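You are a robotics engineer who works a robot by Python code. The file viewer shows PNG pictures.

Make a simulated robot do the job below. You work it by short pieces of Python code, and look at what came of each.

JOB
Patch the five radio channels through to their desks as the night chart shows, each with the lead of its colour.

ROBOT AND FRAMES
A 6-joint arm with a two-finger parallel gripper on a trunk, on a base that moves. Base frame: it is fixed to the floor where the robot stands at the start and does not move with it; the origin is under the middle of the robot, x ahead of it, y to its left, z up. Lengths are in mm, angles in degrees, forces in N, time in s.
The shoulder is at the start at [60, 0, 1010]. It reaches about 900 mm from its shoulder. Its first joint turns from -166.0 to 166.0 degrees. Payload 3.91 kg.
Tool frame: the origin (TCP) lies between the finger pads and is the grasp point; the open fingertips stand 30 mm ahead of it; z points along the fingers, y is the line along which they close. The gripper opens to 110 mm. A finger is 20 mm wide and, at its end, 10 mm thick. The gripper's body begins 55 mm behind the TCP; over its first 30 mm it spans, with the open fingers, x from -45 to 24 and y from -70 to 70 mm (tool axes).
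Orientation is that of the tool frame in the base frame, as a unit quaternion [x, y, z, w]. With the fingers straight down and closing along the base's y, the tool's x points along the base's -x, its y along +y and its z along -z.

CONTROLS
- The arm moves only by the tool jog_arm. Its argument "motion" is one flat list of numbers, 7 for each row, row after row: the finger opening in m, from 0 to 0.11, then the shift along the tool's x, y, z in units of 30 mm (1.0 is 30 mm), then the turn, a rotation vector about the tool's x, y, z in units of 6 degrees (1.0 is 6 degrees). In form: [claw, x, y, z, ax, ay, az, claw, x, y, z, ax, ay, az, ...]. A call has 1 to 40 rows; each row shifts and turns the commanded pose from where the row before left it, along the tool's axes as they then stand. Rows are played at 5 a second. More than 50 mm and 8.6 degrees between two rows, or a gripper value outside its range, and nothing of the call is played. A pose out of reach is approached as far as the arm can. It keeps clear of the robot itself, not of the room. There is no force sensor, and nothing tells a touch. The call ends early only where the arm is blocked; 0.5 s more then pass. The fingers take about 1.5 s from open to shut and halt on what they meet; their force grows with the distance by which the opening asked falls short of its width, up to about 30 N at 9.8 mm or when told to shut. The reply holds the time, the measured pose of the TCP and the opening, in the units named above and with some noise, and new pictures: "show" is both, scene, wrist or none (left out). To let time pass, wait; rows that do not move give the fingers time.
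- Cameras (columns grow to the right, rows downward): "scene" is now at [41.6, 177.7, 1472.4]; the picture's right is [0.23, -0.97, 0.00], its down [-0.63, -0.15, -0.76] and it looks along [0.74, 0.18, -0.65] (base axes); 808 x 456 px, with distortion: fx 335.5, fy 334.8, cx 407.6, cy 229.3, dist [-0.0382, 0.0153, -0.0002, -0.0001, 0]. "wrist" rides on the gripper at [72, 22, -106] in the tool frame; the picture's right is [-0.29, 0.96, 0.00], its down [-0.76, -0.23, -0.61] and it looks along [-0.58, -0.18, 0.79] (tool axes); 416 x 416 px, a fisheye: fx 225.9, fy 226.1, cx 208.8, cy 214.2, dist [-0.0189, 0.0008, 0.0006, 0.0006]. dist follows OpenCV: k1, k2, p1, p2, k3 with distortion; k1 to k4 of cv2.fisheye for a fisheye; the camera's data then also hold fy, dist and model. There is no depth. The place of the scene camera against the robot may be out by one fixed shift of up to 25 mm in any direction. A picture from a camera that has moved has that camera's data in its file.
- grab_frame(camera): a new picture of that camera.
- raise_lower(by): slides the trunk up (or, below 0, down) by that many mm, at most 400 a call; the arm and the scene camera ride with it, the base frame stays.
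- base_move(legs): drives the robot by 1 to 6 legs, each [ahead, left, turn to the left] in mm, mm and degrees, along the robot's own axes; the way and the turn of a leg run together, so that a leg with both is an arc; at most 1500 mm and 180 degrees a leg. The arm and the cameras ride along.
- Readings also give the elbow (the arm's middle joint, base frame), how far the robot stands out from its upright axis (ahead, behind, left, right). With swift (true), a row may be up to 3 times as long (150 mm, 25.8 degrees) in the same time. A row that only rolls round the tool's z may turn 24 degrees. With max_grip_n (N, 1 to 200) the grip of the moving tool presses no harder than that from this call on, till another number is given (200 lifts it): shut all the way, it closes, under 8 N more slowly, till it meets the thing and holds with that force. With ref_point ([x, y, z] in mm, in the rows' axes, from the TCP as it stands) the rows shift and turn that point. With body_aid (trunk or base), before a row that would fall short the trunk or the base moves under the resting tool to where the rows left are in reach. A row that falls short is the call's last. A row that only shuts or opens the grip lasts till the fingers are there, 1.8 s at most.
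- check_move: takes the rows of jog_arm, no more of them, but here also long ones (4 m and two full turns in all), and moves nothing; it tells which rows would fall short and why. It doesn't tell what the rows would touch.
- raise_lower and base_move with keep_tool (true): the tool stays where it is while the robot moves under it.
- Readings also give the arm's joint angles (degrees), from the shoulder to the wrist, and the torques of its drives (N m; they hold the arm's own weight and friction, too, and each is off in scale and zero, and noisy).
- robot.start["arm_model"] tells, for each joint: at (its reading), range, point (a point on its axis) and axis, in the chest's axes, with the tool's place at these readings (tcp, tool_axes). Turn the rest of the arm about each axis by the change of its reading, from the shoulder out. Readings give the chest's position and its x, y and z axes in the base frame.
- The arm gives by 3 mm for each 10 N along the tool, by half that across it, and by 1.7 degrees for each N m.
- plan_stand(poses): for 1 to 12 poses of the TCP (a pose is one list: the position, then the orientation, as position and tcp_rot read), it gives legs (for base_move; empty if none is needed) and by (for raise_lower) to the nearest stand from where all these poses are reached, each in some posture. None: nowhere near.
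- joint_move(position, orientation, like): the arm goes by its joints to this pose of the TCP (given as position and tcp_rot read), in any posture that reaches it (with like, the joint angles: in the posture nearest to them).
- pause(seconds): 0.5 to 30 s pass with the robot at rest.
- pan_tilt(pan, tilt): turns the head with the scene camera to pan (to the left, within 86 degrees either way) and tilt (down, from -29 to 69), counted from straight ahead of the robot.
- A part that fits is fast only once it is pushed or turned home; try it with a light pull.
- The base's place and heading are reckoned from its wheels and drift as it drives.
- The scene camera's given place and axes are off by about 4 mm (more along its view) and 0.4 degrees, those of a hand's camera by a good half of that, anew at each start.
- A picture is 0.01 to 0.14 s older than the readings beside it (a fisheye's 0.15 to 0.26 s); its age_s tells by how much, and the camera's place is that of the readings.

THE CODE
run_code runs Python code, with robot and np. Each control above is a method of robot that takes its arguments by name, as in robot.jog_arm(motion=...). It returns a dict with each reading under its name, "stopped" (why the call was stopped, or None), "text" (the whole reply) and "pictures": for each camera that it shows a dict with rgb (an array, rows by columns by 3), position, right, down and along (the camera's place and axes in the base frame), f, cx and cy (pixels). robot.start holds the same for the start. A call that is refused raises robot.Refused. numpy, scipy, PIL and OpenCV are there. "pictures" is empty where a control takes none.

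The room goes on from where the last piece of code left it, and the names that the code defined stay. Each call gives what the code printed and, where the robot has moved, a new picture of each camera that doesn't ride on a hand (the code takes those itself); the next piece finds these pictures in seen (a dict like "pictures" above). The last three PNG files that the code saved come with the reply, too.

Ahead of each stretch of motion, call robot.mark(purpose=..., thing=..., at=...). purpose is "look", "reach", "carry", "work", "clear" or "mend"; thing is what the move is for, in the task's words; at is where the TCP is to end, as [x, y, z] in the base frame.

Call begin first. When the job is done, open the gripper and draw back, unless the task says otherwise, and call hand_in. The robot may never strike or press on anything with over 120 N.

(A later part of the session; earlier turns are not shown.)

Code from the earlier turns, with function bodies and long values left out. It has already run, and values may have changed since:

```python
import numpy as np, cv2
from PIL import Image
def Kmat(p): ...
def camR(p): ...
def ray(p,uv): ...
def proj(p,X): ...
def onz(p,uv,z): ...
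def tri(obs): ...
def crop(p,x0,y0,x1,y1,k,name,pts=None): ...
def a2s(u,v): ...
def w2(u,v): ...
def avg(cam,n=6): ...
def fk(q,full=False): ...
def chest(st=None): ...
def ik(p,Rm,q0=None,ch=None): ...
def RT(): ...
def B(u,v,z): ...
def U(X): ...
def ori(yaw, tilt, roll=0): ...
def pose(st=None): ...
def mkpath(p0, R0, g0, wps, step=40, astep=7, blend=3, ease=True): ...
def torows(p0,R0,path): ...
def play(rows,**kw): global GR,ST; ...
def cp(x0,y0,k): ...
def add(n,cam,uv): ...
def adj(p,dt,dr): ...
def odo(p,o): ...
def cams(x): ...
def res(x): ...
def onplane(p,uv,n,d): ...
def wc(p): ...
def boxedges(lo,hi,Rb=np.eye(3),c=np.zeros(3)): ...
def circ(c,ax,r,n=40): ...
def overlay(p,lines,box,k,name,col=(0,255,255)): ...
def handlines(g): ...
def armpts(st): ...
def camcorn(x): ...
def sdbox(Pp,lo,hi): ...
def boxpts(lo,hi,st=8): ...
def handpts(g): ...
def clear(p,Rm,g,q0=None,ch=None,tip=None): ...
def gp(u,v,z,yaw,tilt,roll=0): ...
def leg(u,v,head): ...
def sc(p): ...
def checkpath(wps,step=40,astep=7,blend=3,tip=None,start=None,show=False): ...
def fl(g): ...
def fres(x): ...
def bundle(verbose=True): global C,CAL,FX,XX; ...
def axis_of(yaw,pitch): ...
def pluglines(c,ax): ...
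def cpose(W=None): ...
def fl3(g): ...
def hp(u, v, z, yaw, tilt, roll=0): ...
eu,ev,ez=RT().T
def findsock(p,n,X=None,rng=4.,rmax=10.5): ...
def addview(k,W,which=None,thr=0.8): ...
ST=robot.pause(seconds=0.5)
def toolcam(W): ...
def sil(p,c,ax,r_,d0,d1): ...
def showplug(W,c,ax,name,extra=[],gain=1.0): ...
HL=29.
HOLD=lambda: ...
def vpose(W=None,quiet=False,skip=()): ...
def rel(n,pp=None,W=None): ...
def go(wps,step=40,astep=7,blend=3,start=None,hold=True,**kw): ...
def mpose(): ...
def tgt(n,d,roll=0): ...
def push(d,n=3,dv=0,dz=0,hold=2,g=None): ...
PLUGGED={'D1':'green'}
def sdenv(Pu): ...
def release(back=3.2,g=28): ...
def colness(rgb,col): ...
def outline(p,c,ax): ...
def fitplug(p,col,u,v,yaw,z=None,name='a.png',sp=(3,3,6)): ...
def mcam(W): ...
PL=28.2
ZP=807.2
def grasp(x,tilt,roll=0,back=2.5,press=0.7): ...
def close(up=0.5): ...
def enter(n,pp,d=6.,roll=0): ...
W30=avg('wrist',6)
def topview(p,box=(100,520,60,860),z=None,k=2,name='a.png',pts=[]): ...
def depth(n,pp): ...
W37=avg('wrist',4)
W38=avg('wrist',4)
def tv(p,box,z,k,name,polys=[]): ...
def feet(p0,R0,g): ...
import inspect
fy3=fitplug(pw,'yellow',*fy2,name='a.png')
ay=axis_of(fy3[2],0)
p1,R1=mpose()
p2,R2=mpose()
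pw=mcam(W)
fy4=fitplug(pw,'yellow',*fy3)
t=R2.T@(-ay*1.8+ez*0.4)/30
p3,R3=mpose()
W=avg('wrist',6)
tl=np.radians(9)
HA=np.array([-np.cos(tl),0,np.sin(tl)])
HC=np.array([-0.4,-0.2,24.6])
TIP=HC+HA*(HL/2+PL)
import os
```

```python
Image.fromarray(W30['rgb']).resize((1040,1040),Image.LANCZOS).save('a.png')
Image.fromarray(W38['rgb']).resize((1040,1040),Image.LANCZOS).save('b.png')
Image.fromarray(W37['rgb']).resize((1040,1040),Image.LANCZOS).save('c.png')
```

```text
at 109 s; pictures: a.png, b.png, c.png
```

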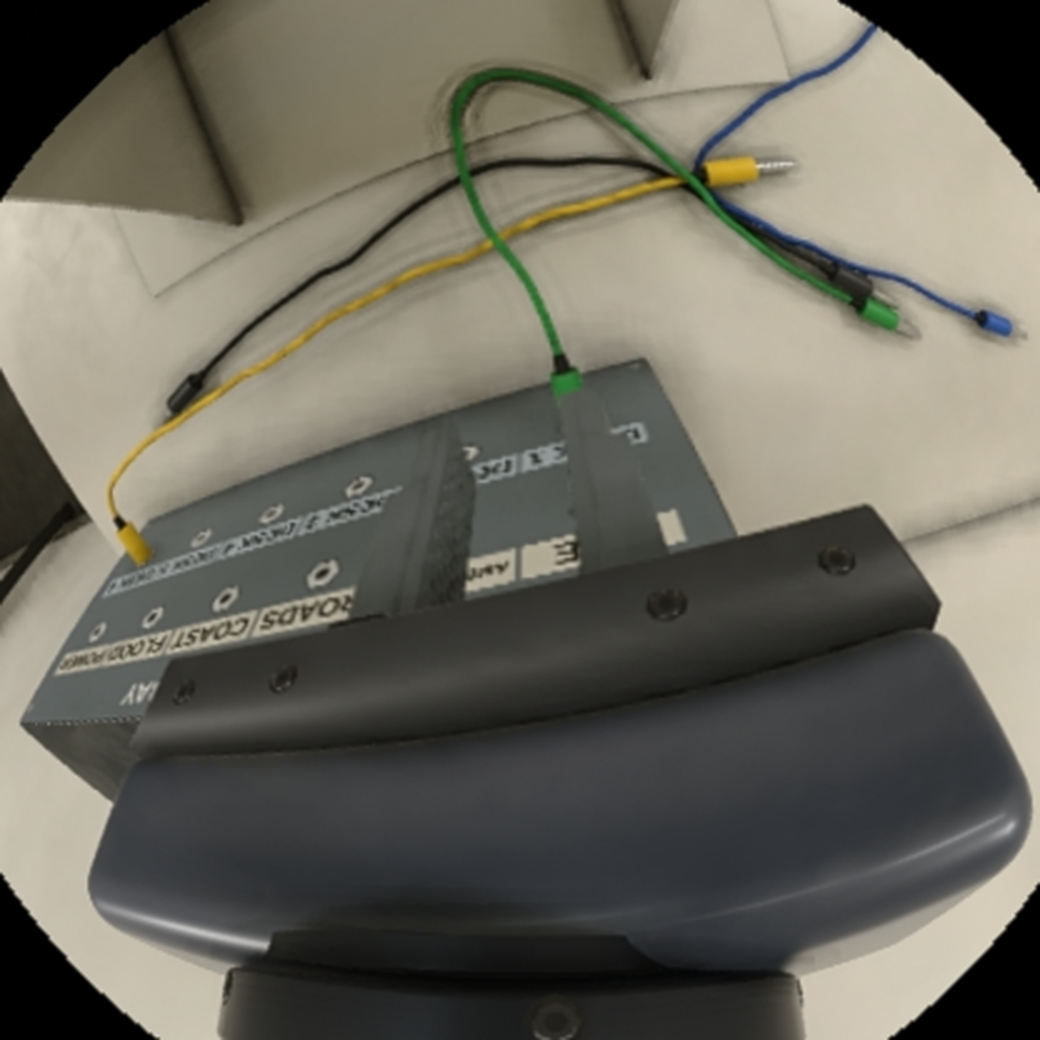

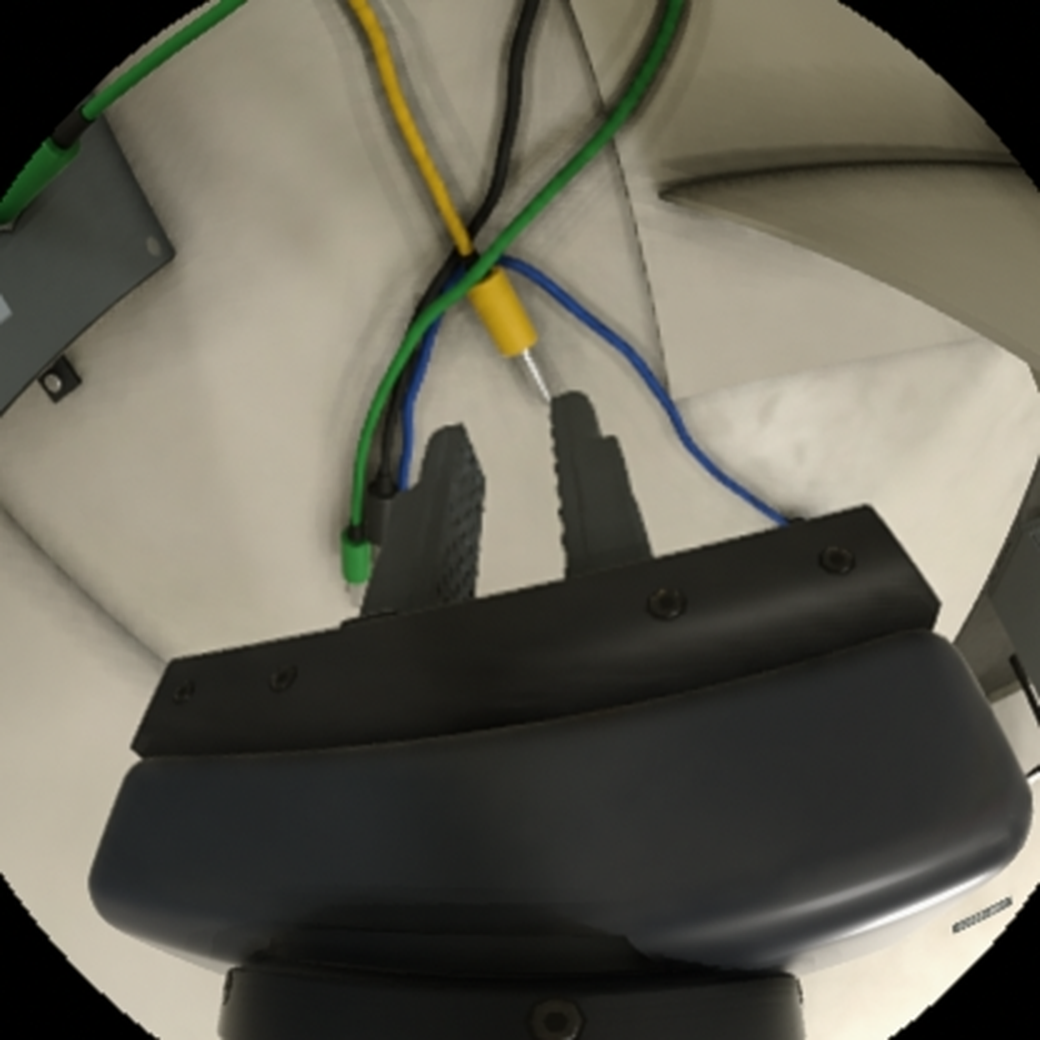

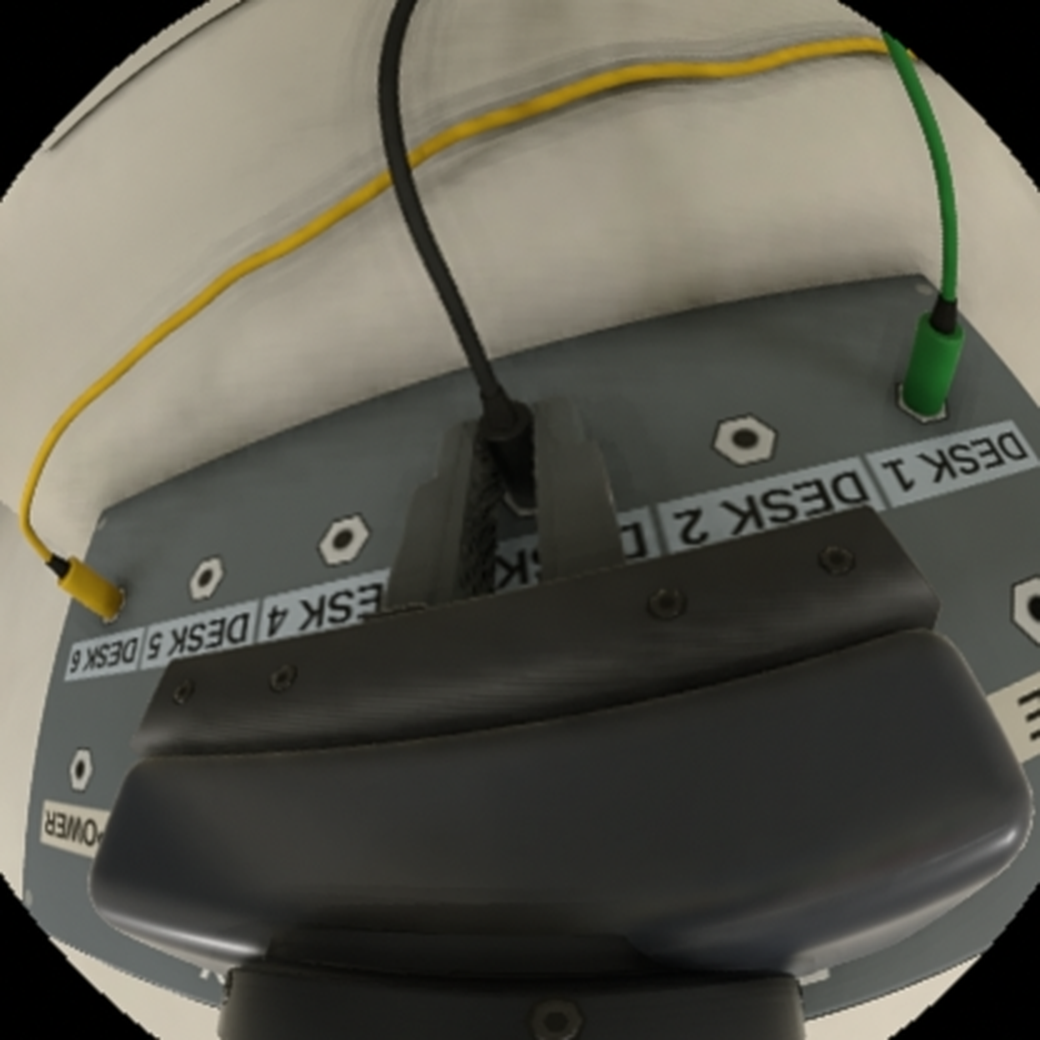

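```python
wps=[(*gp(320.5,546,832,101,9),0,10),(*gp(326,520,885,85,9),0,25),(*gp(338,450,908,52,9),0,25),(*gp(350,370,930,16,9),0,25),(*tgt('ROADS',-22),0,20),(*tgt('ROADS',-7),0,8)]
checkpath(wps,tip=TIP,show=True)
```

```text
0 [321.   541.79 832.68] [  -5.   65.    0.   82.   16.   35. -109.] [(31.0, 'fore/chart'), (33.8, 'body/gus')]
1 [321.05 541.88 837.59] [  -5.   64.    0.   83.   16.   35. -109.] [(33.1, 'fore/chart'), (35.1, 'body/gus')]
2 [321.2  541.55 846.08] [  -5.   63.    0.   83.   15.   36. -108.] [(36.9, 'fore/chart'), (37.4, 'body/gus')]
3 [321.86 538.17 859.92] [  -4.   61.    0.   84.   15.   37. -106.] [(41.1, 'body/gus'), (43.1, 'fore/chart')]
4 [323.07 531.39 877.49] [  -4.   58.    0.   85.   15.   38. -103.] [(41.9, 'body/bay'), (46.3, 'body/gus')]
5 [324.83 520.6  895.27] [ -2.  56.   0.  86.  15.  38. -97.] [(42.3, 'body/bay'), (52.3, 'body/gus')]
6 [326.81 507.84 908.63] [ -1.  54.   0.  87.  14.  39. -92.] [(41.6, 'body/bay'), (55.1, 'cam/chart')]
7 [328.86 493.96 916.68] [  1.  53.   0.  87.  14.  39. -86.] [(36.2, 'body/bay'), (43.1, 'cam/chart')]
8 [330.96 479.4  921.52] [  3.  52.   0.  88.  14.  38. -81.] [(26.4, 'body/bay'), (33.6, 'cam/chart')]
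9 [333.05 464.84 926.34] [  4.  51.   0.  88.  13.  38. -75.] [(22.9, 'body/bay'), (25.1, 'cam/chart')]
10 [335.14 450.15 931.01] [  6.  51.   0.  88.  13.  38. -69.] [(17.8, 'cam/chart'), (21.0, 'body/bay')]
11 [337.21 435.31 935.5 ] [  7.  50.   0.  88.  12.  37. -63.] [(11.8, 'cam/chart'), (20.1, 'body/bay')]
12 [339.27 420.32 939.81] [  9.  50.   0.  88.  11.  37. -57.] [(7.2, 'cam/chart'), (20.1, 'body/bay')]
13 [341.33 405.28 944.05] [ 10.  49.   0.  87.  10.  37. -51.] [(3.9, 'cam/chart'), (21.1, 'body/bay')]
14 [343.39 390.21 948.29] [ 12.  49.   0.  87.   9.  37. -44.] [(2.1, 'cam/chart'), (22.9, 'body/bay')]
15 [345.5  374.27 952.58] [ 13.  49.   0.  86.   8.  38. -38.] [(1.6, 'cam/chart'), (25.2, 'body/bay')]
16 [347.69 357.04 956.93] [ 15.  49.   0.  85.   7.  38. -33.] [(0.5, 'cam/chart'), (25.6, 'pin/bay')]
17 [349.96 338.54 961.35] [ 16.  49.   0.  84.   6.  39. -29.] [(1.3, 'cam/chart'), (22.6, 'pin/bay')]
18 [353.18 322.46 965.08] [ 18.  49.   0.  82.   5.  41. -26.] [(6.6, 'cam/chart'), (19.0, 'pin/bay')]
19 [358.12 312.32 967.44] [ 19.  50.   0.  80.   5.  42. -24.] [(12.8, 'cam/chart'), (13.9, 'pin/bay')]
20 [363.26 308.13 968.42] [ 19.  50.   0.  79.   4.  42. -22.] [(8.8, 'pin/bay'), (18.2, 'cam/chart')]
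21 [367.15 308.03 968.45] [ 19.  51.   0.  78.   4.  43. -22.] [(4.9, 'pin/bay'), (21.9, 'cam/chart')]
22 [368.65 308.04 968.45] [ 19.  51.   0.  78.   4.  43. -22.] [(3.4, 'pin/bay'), (23.3, 'cam/chart')]
rows 23 clear [((0.5, 16), 'cam/chart'), ((3.4, 22), 'pin/bay'), ((20.1, 11), 'body/bay'), ((31.0, 0), 'fore/chart'), ((33.8, 0), 'body/gus')]
qmin [  -5.   49.    0.   78.    4.   35. -109.] qmax [ 19.  65.   0.  88.  16.  43. -22.] dq [2. 3. 0. 2. 1. 1. 6.]
at 109 s; pictures: none, as the robot has not moved
```

```python
wps=[(*gp(320.5,546,832,101,9),0,10),(*gp(328,520,882,88,9),0,25),(*gp(344,450,895,52,9),0,25),(*gp(363,375,918,18,9),0,25),(*gp(366,320,942,3,9),0,20),(*tgt('ROADS',-7),0,8)]
checkpath(wps,tip=TIP,show=True)
```

```text
0 [321.   541.79 832.63] [  -5.   65.    0.   82.   16.   35. -109.] [(31.0, 'fore/chart'), (33.8, 'body/gus')]
1 [321.04 541.88 837.4 ] [  -5.   64.    0.   83.   16.   35. -109.] [(33.0, 'fore/chart'), (35.0, 'body/gus')]
2 [321.23 541.59 845.61] [  -5.   63.    0.   83.   15.   36. -108.] [(36.8, 'fore/chart'), (37.3, 'body/gus')]
3 [322.16 538.3  858.91] [  -4.   61.    0.   84.   15.   37. -107.] [(41.1, 'body/gus'), (43.0, 'fore/chart')]
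4 [323.93 531.55 875.73] [  -4.   59.    0.   85.   15.   38. -104.] [(40.9, 'body/bay'), (46.6, 'body/gus')]
5 [326.48 520.99 892.25] [ -2.  56.   0.  85.  14.  39. -99.] [(39.3, 'body/bay'), (53.2, 'body/gus')]
6 [329.21 508.79 904.04] [ -1.  55.   0.  86.  14.  39. -94.] [(38.8, 'body/bay'), (58.8, 'neck/bay')]
7 [331.88 496.   910.08] [  1.  54.   0.  86.  14.  39. -89.] [(34.4, 'body/bay'), (53.3, 'cam/chart')]
8 [334.49 482.85 912.55] [  2.  53.   0.  86.  14.  38. -84.] [(25.9, 'body/bay'), (45.2, 'cam/chart')]
9 [337.11 469.7  915.03] [  4.  53.   0.  87.  14.  38. -78.] [(19.1, 'body/bay'), (36.5, 'fing/D1')]
10 [339.84 456.35 917.77] [  5.  53.   0.  87.  13.  37. -72.] [(16.1, 'body/bay'), (29.8, 'fing/D1')]
11 [342.87 442.53 921.17] [  6.  52.   0.  86.  13.  37. -66.] [(13.7, 'body/bay'), (23.7, 'fing/D1')]
12 [346.18 428.22 925.22] [  8.  52.   0.  86.  12.  37. -60.] [(12.0, 'body/bay'), (22.5, 'cam/chart')]
13 [349.72 413.53 929.81] [  9.  52.   0.  85.  11.  37. -54.] [(11.0, 'body/bay'), (19.7, 'cam/chart')]
14 [353.29 398.81 934.44] [ 11.  52.   0.  85.  10.  37. -47.] [(10.8, 'body/bay'), (18.3, 'cam/chart')]
15 [356.5  383.67 939.51] [ 12.  51.   0.  84.   8.  38. -41.] [(11.7, 'body/bay'), (17.6, 'cam/chart')]
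16 [358.9  367.57 945.59] [ 13.  51.   0.  83.   7.  38. -36.] [(13.6, 'body/bay'), (15.2, 'pin/bay')]
17 [360.51 350.53 952.67] [ 15.  51.   0.  82.   6.  39. -31.] [(12.5, 'pin/bay'), (13.6, 'cam/chart')]
18 [361.84 334.16 959.69] [ 16.  50.   0.  81.   6.  41. -27.] [(10.5, 'pin/bay'), (13.3, 'cam/chart')]
19 [363.96 321.13 964.73] [ 18.  50.   0.  80.   5.  42. -25.] [(8.2, 'pin/bay'), (16.7, 'cam/chart')]
20 [366.19 312.83 967.48] [ 18.  50.   0.  79.   5.  42. -23.] [(5.9, 'pin/bay'), (20.3, 'cam/chart')]
21 [367.95 309.3  968.22] [ 19.  51.   0.  78.   4.  43. -22.] [(4.1, 'pin/bay'), (22.4, 'cam/chart')]
22 [368.65 308.04 968.45] [ 19.  51.   0.  78.   4.  43. -22.] [(3.4, 'pin/bay'), (23.3, 'cam/chart')]
rows 23 clear [((3.4, 22), 'pin/bay'), ((10.8, 14), 'body/bay'), ((13.3, 18), 'cam/chart'), ((23.7, 11), 'fing/D1'), ((25.5, 13), 'pin/D1')]
qmin [  -5.   50.    0.   78.    4.   35. -109.] qmax [ 19.  65.   0.  87.  16.  43. -22.] dq [2. 2. 0. 1. 1. 1. 6.]
at 109 s; pictures: none, as the robot has not moved
```

```python
robot.mark(purpose='carry',thing='yellow lead plug to ROADS',at=list(tgt('ROADS',-7)[0]))
go(wps)
W=avg('wrist',6);W42=W
pp=rel('ROADS',W=W)
Image.fromarray(W['rgb']).resize((1040,1040),Image.LANCZOS).save('w.png')
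showplug(W,HC,HA,'a.png')
```

```text
t 115.5 U [367.99 309.45 966.96] err [-0.66  1.42 -1.5 ] rot err [-0.12 -0.22 -0.22] gap 13.6 
 q [18.6, 50.7, 0.0, 78.1, 4.5, 42.6, -22.3] tau [0.06, -19.58, -0.18, -4.8, 0.0, -0.2, 0.05] chest z 1150.7
['D2', 'D4', 'D5', 'FIRE', 'POWER'] corr [ 1.08 -0.06  0.01] [-0.01 -0.02  0.02] rms px 0.04 sd [0.25 0.42 0.24]
tip-ROADS [-5.91  1.31 -0.91] yaw 0.27 pitch 0.22
at 116 s; pictures: scene, w.png, a.png
```

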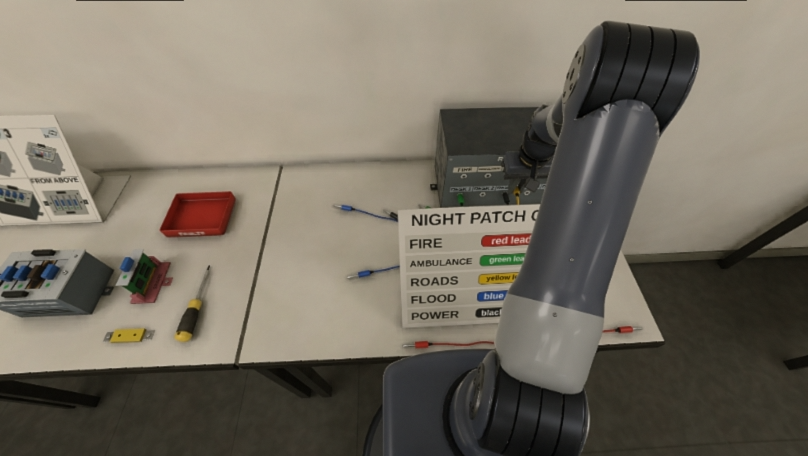

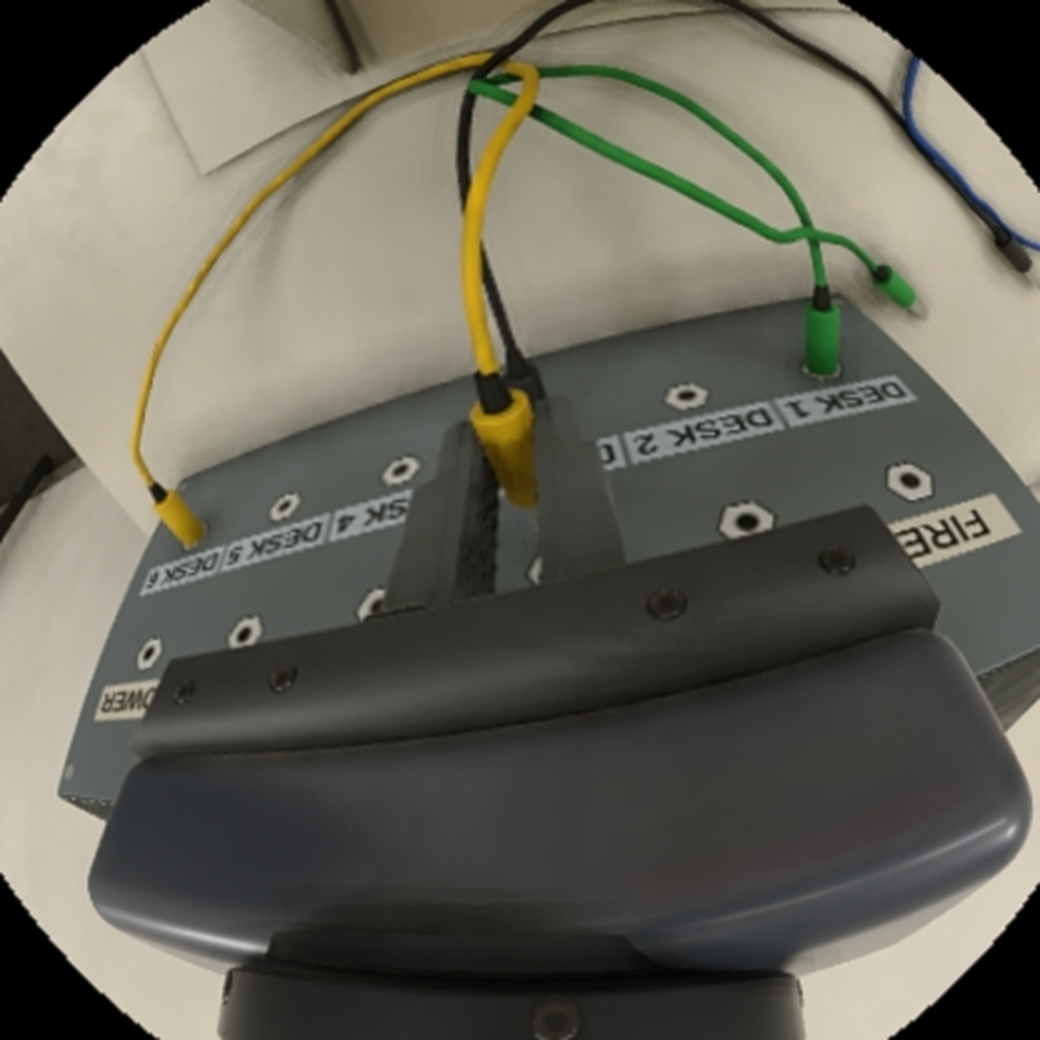

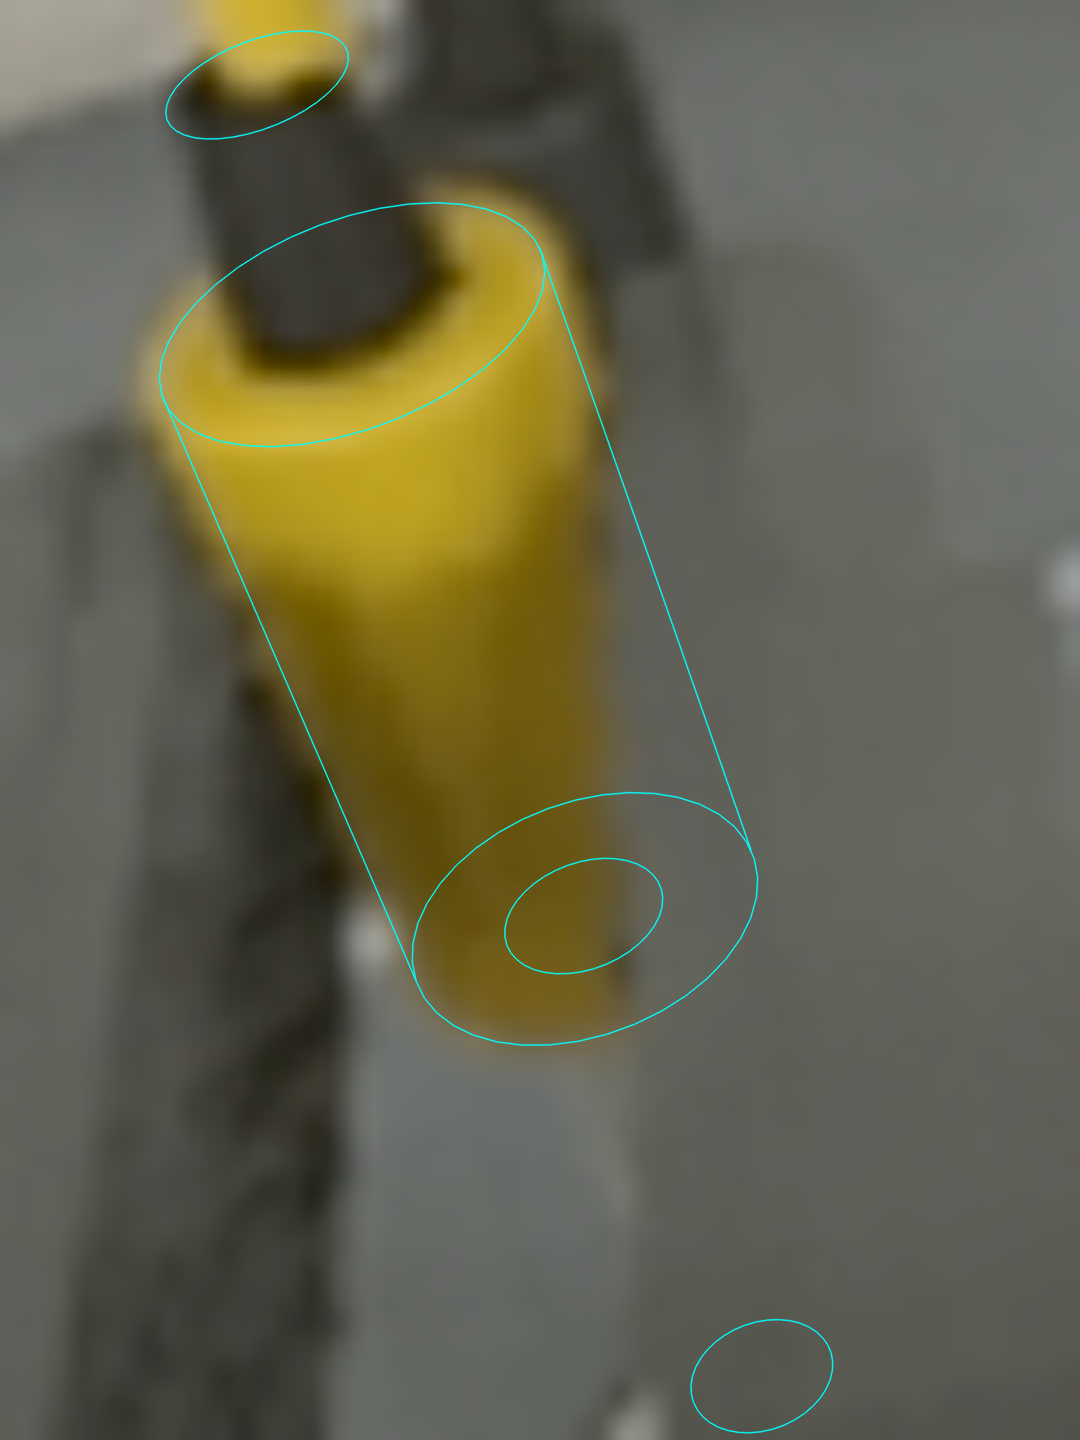

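```python
robot.mark(purpose='work',thing='yellow plug into ROADS',at=list(tgt('ROADS',28)[0]))
W,pp=enter('ROADS',pp)
showplug(W,HC,HA,'a.png')
```

```text
t 117.1 U [379.24 306.63 968.71] err [-2.41 -1.86  0.26] rot err [ 0.16 -0.16  0.27] gap 13.6 
 q [18.2, 51.8, 0.0, 75.5, 3.9, 44.1, -21.0] tau [-1.65, -18.63, 0.03, -5.12, 0.38, -0.27, -0.04] chest z 1149.2
['D2', 'D4', 'D5', 'FIRE', 'AMB', 'COAST', 'FLOOD'] corr [ 0.95  1.59 -1.01] [ 0.03  0.11 -0.07] rms px 0.05 sd [0.24 0.37 0.2 ]
tip-ROADS [4.7  0.3  0.09] yaw -0.13 pitch 0.15
at 117 s; pictures: scene, a.png
```

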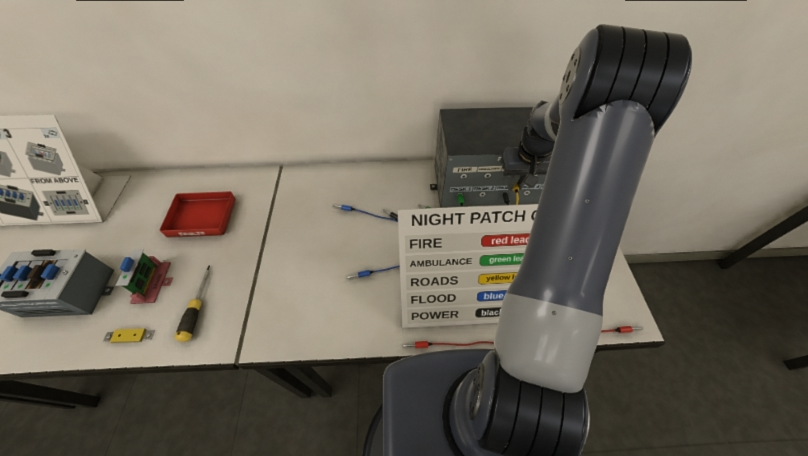

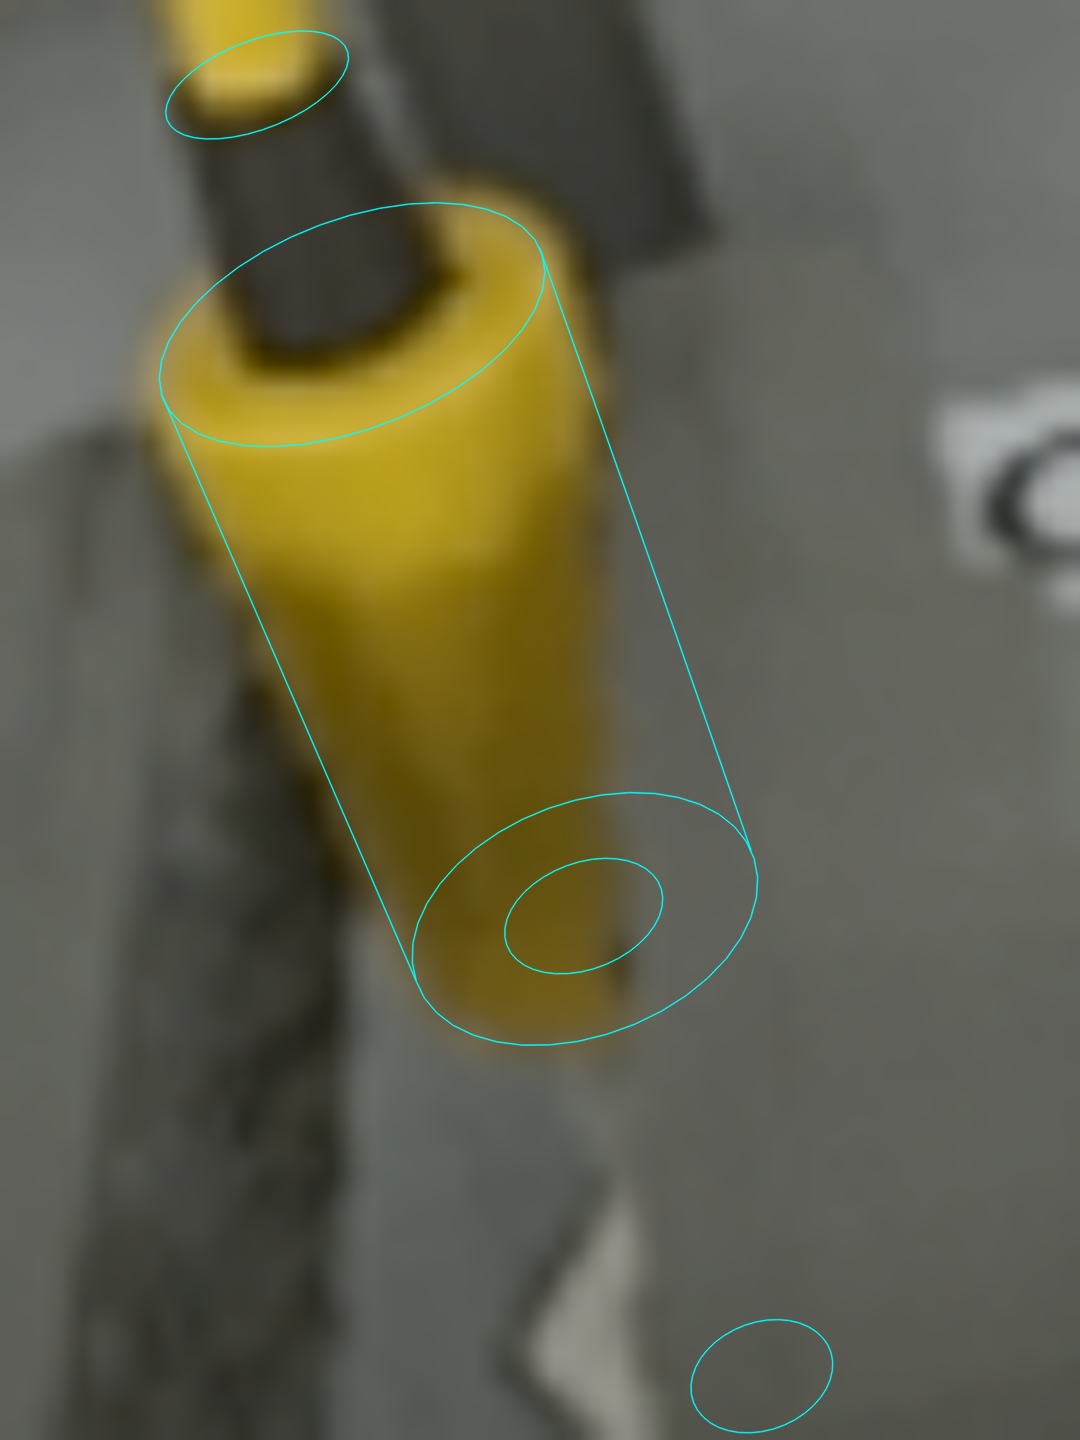

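```python
d=depth('ROADS',pp)
push(32.5,n=7,dz=-0.5*d[2],dv=0.5*(0.4-d[1]))
W=avg('wrist',4);pp=rel('ROADS',W=W);d1=depth('ROADS',pp)
showplug(W,HC,HA,'a.png')
if d1[0]>26.5:
    push(-12.8,n=3)
    W=avg('wrist',4);pp=rel('ROADS',W=W)
    showplug(W,HC,HA,'b.png')
```

```text
t 119.0 gap 13.6 tau [-4.54, -22.44, -0.08, -12.55, 1.63, -4.32, 0.06]
['D2', 'D4', 'D5', 'FIRE', 'AMB', 'COAST', 'FLOOD', 'POWER'] corr [0.81 1.89 0.86] [-0.01 -0.02  0.01] rms px 0.05 sd [0.18 0.25 0.16]
tip-ROADS [28.2   0.25 -0.15] yaw -0.10 pitch -0.94
t 120.1 gap 13.6 tau [-1.3, -20.8, -0.2, -3.7, 0.46, 0.92, -0.15]
['D2', 'D4', 'D5', 'FIRE', 'AMB', 'COAST', 'FLOOD', 'POWER'] corr [0.8  1.35 0.88] [0.   0.02 0.08] rms px 0.05 sd [0.18 0.25 0.16]
tip-ROADS [28.2   0.27  0.1 ] yaw -0.18 pitch 0.26
at 120 s; pictures: scene, a.png, b.png
```

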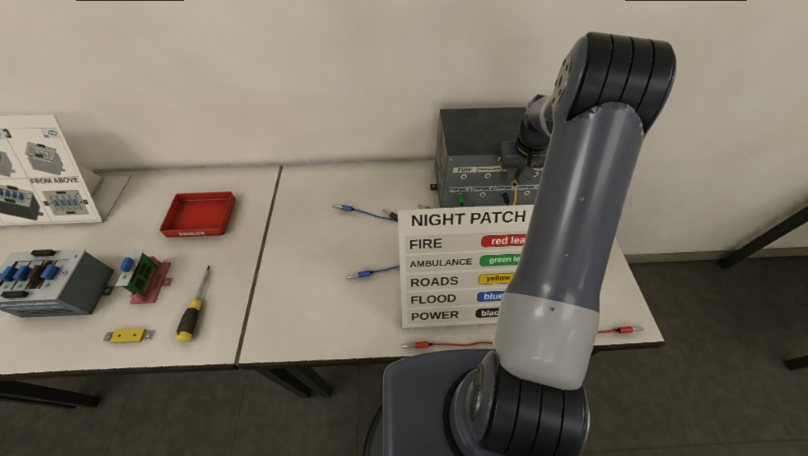

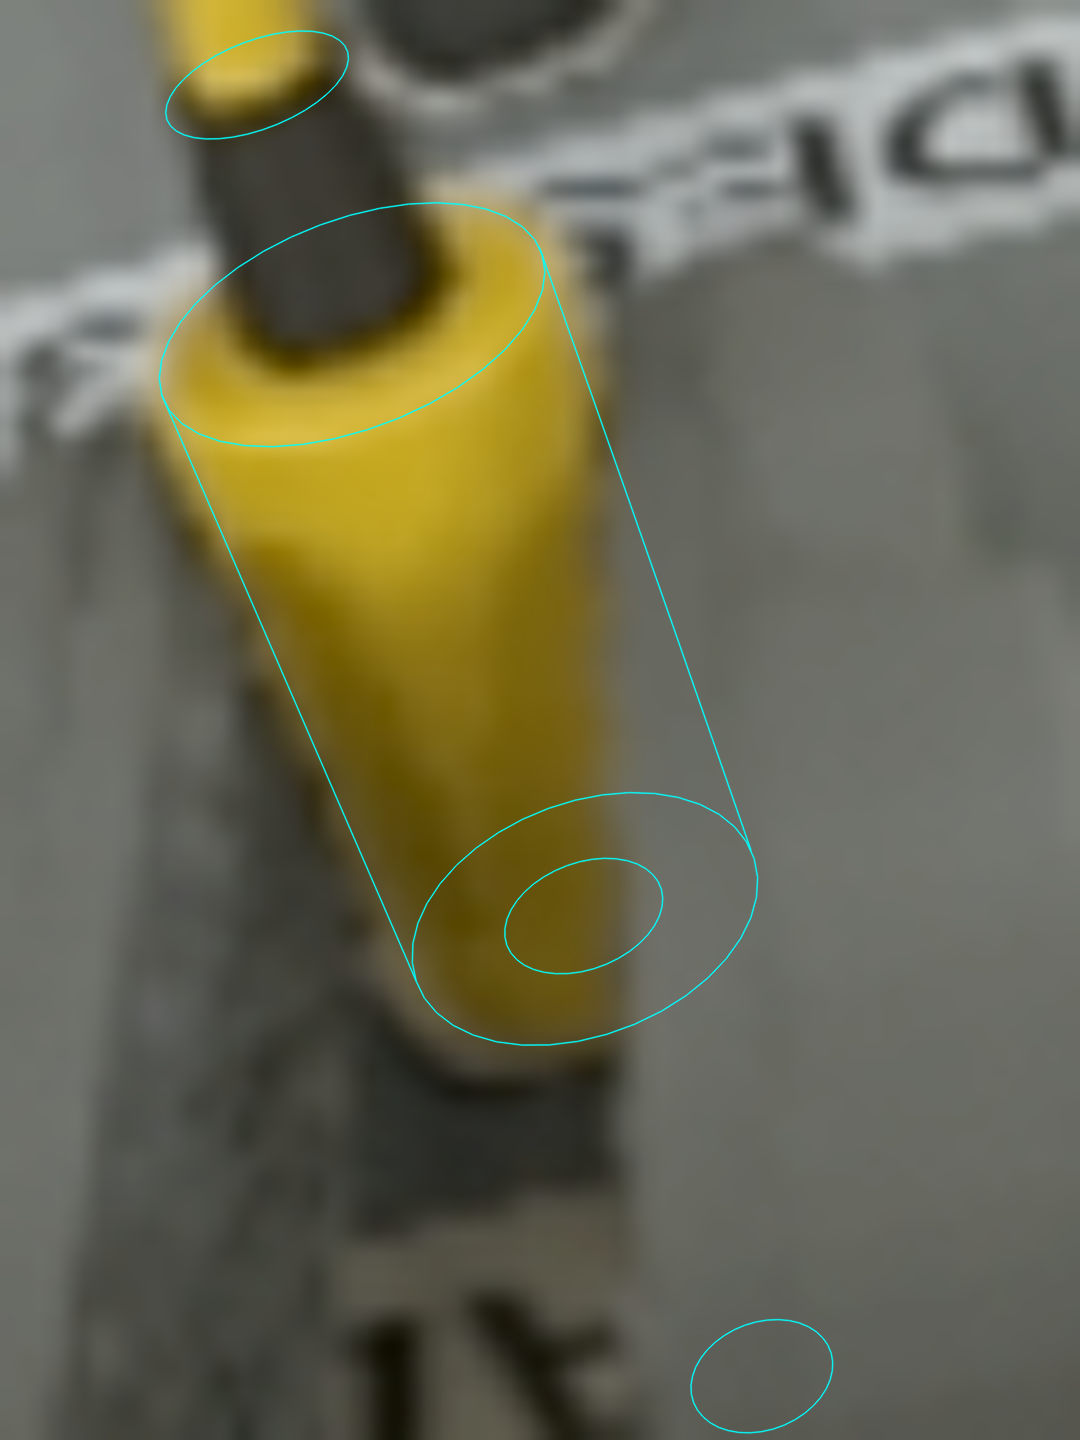

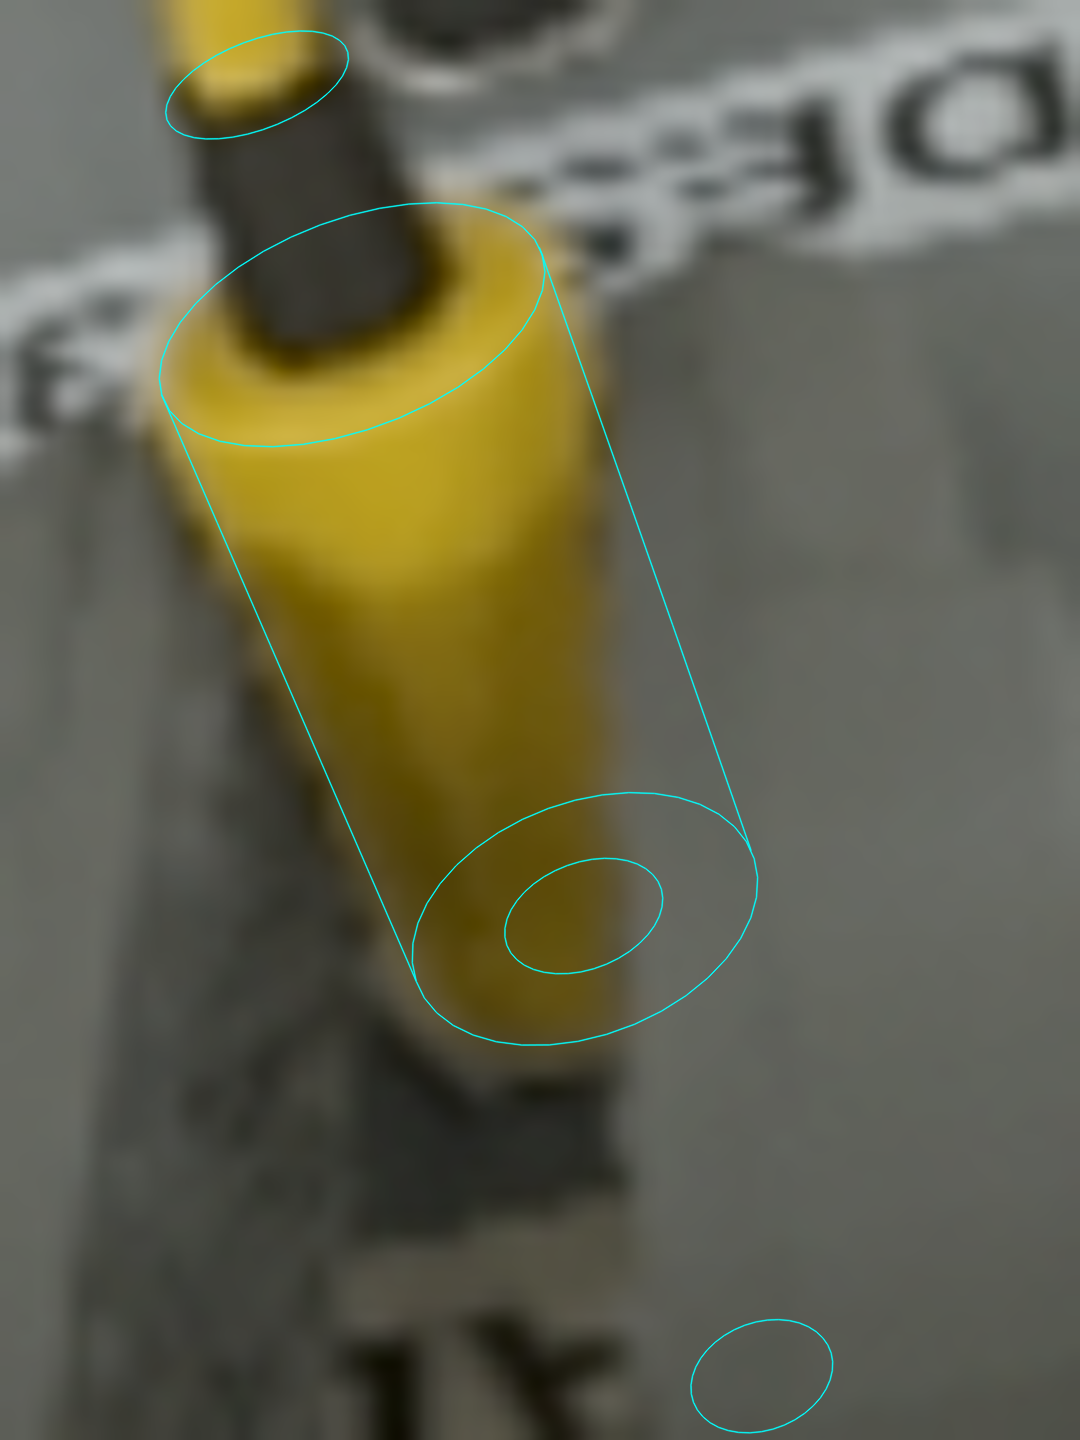

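```python
PLUGGED.add('ROADS')
W43=avg('wrist',8);S43=avg('scene',6)
Image.fromarray(W43['rgb']).resize((1248,1248),Image.LANCZOS).save('w.png')
topview(sc(S43),(0,560,450,900),ZP,2,'a.png')
topview(mcam(W43),(220,520,200,800),ZP,2,'b.png')
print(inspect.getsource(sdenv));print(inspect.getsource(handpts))
```

```text
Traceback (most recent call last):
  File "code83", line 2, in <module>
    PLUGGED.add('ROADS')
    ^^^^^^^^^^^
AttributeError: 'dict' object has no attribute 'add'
at 120 s; pictures: none, as the robot has not moved
```

```python
print(PLUGGED)
W43=avg('wrist',8);S43=avg('scene',6)
Image.fromarray(W43['rgb']).resize((1248,1248),Image.LANCZOS).save('w.png')
topview(sc(S43),(0,560,450,900),ZP,2,'a.png')
topview(mcam(W43),(220,520,200,800),ZP,2,'b.png')
```

```text
{'D1': 'green', 'D6': 'yellow', 'D3': 'black'}
at 120 s; pictures: w.png, a.png, b.png
```

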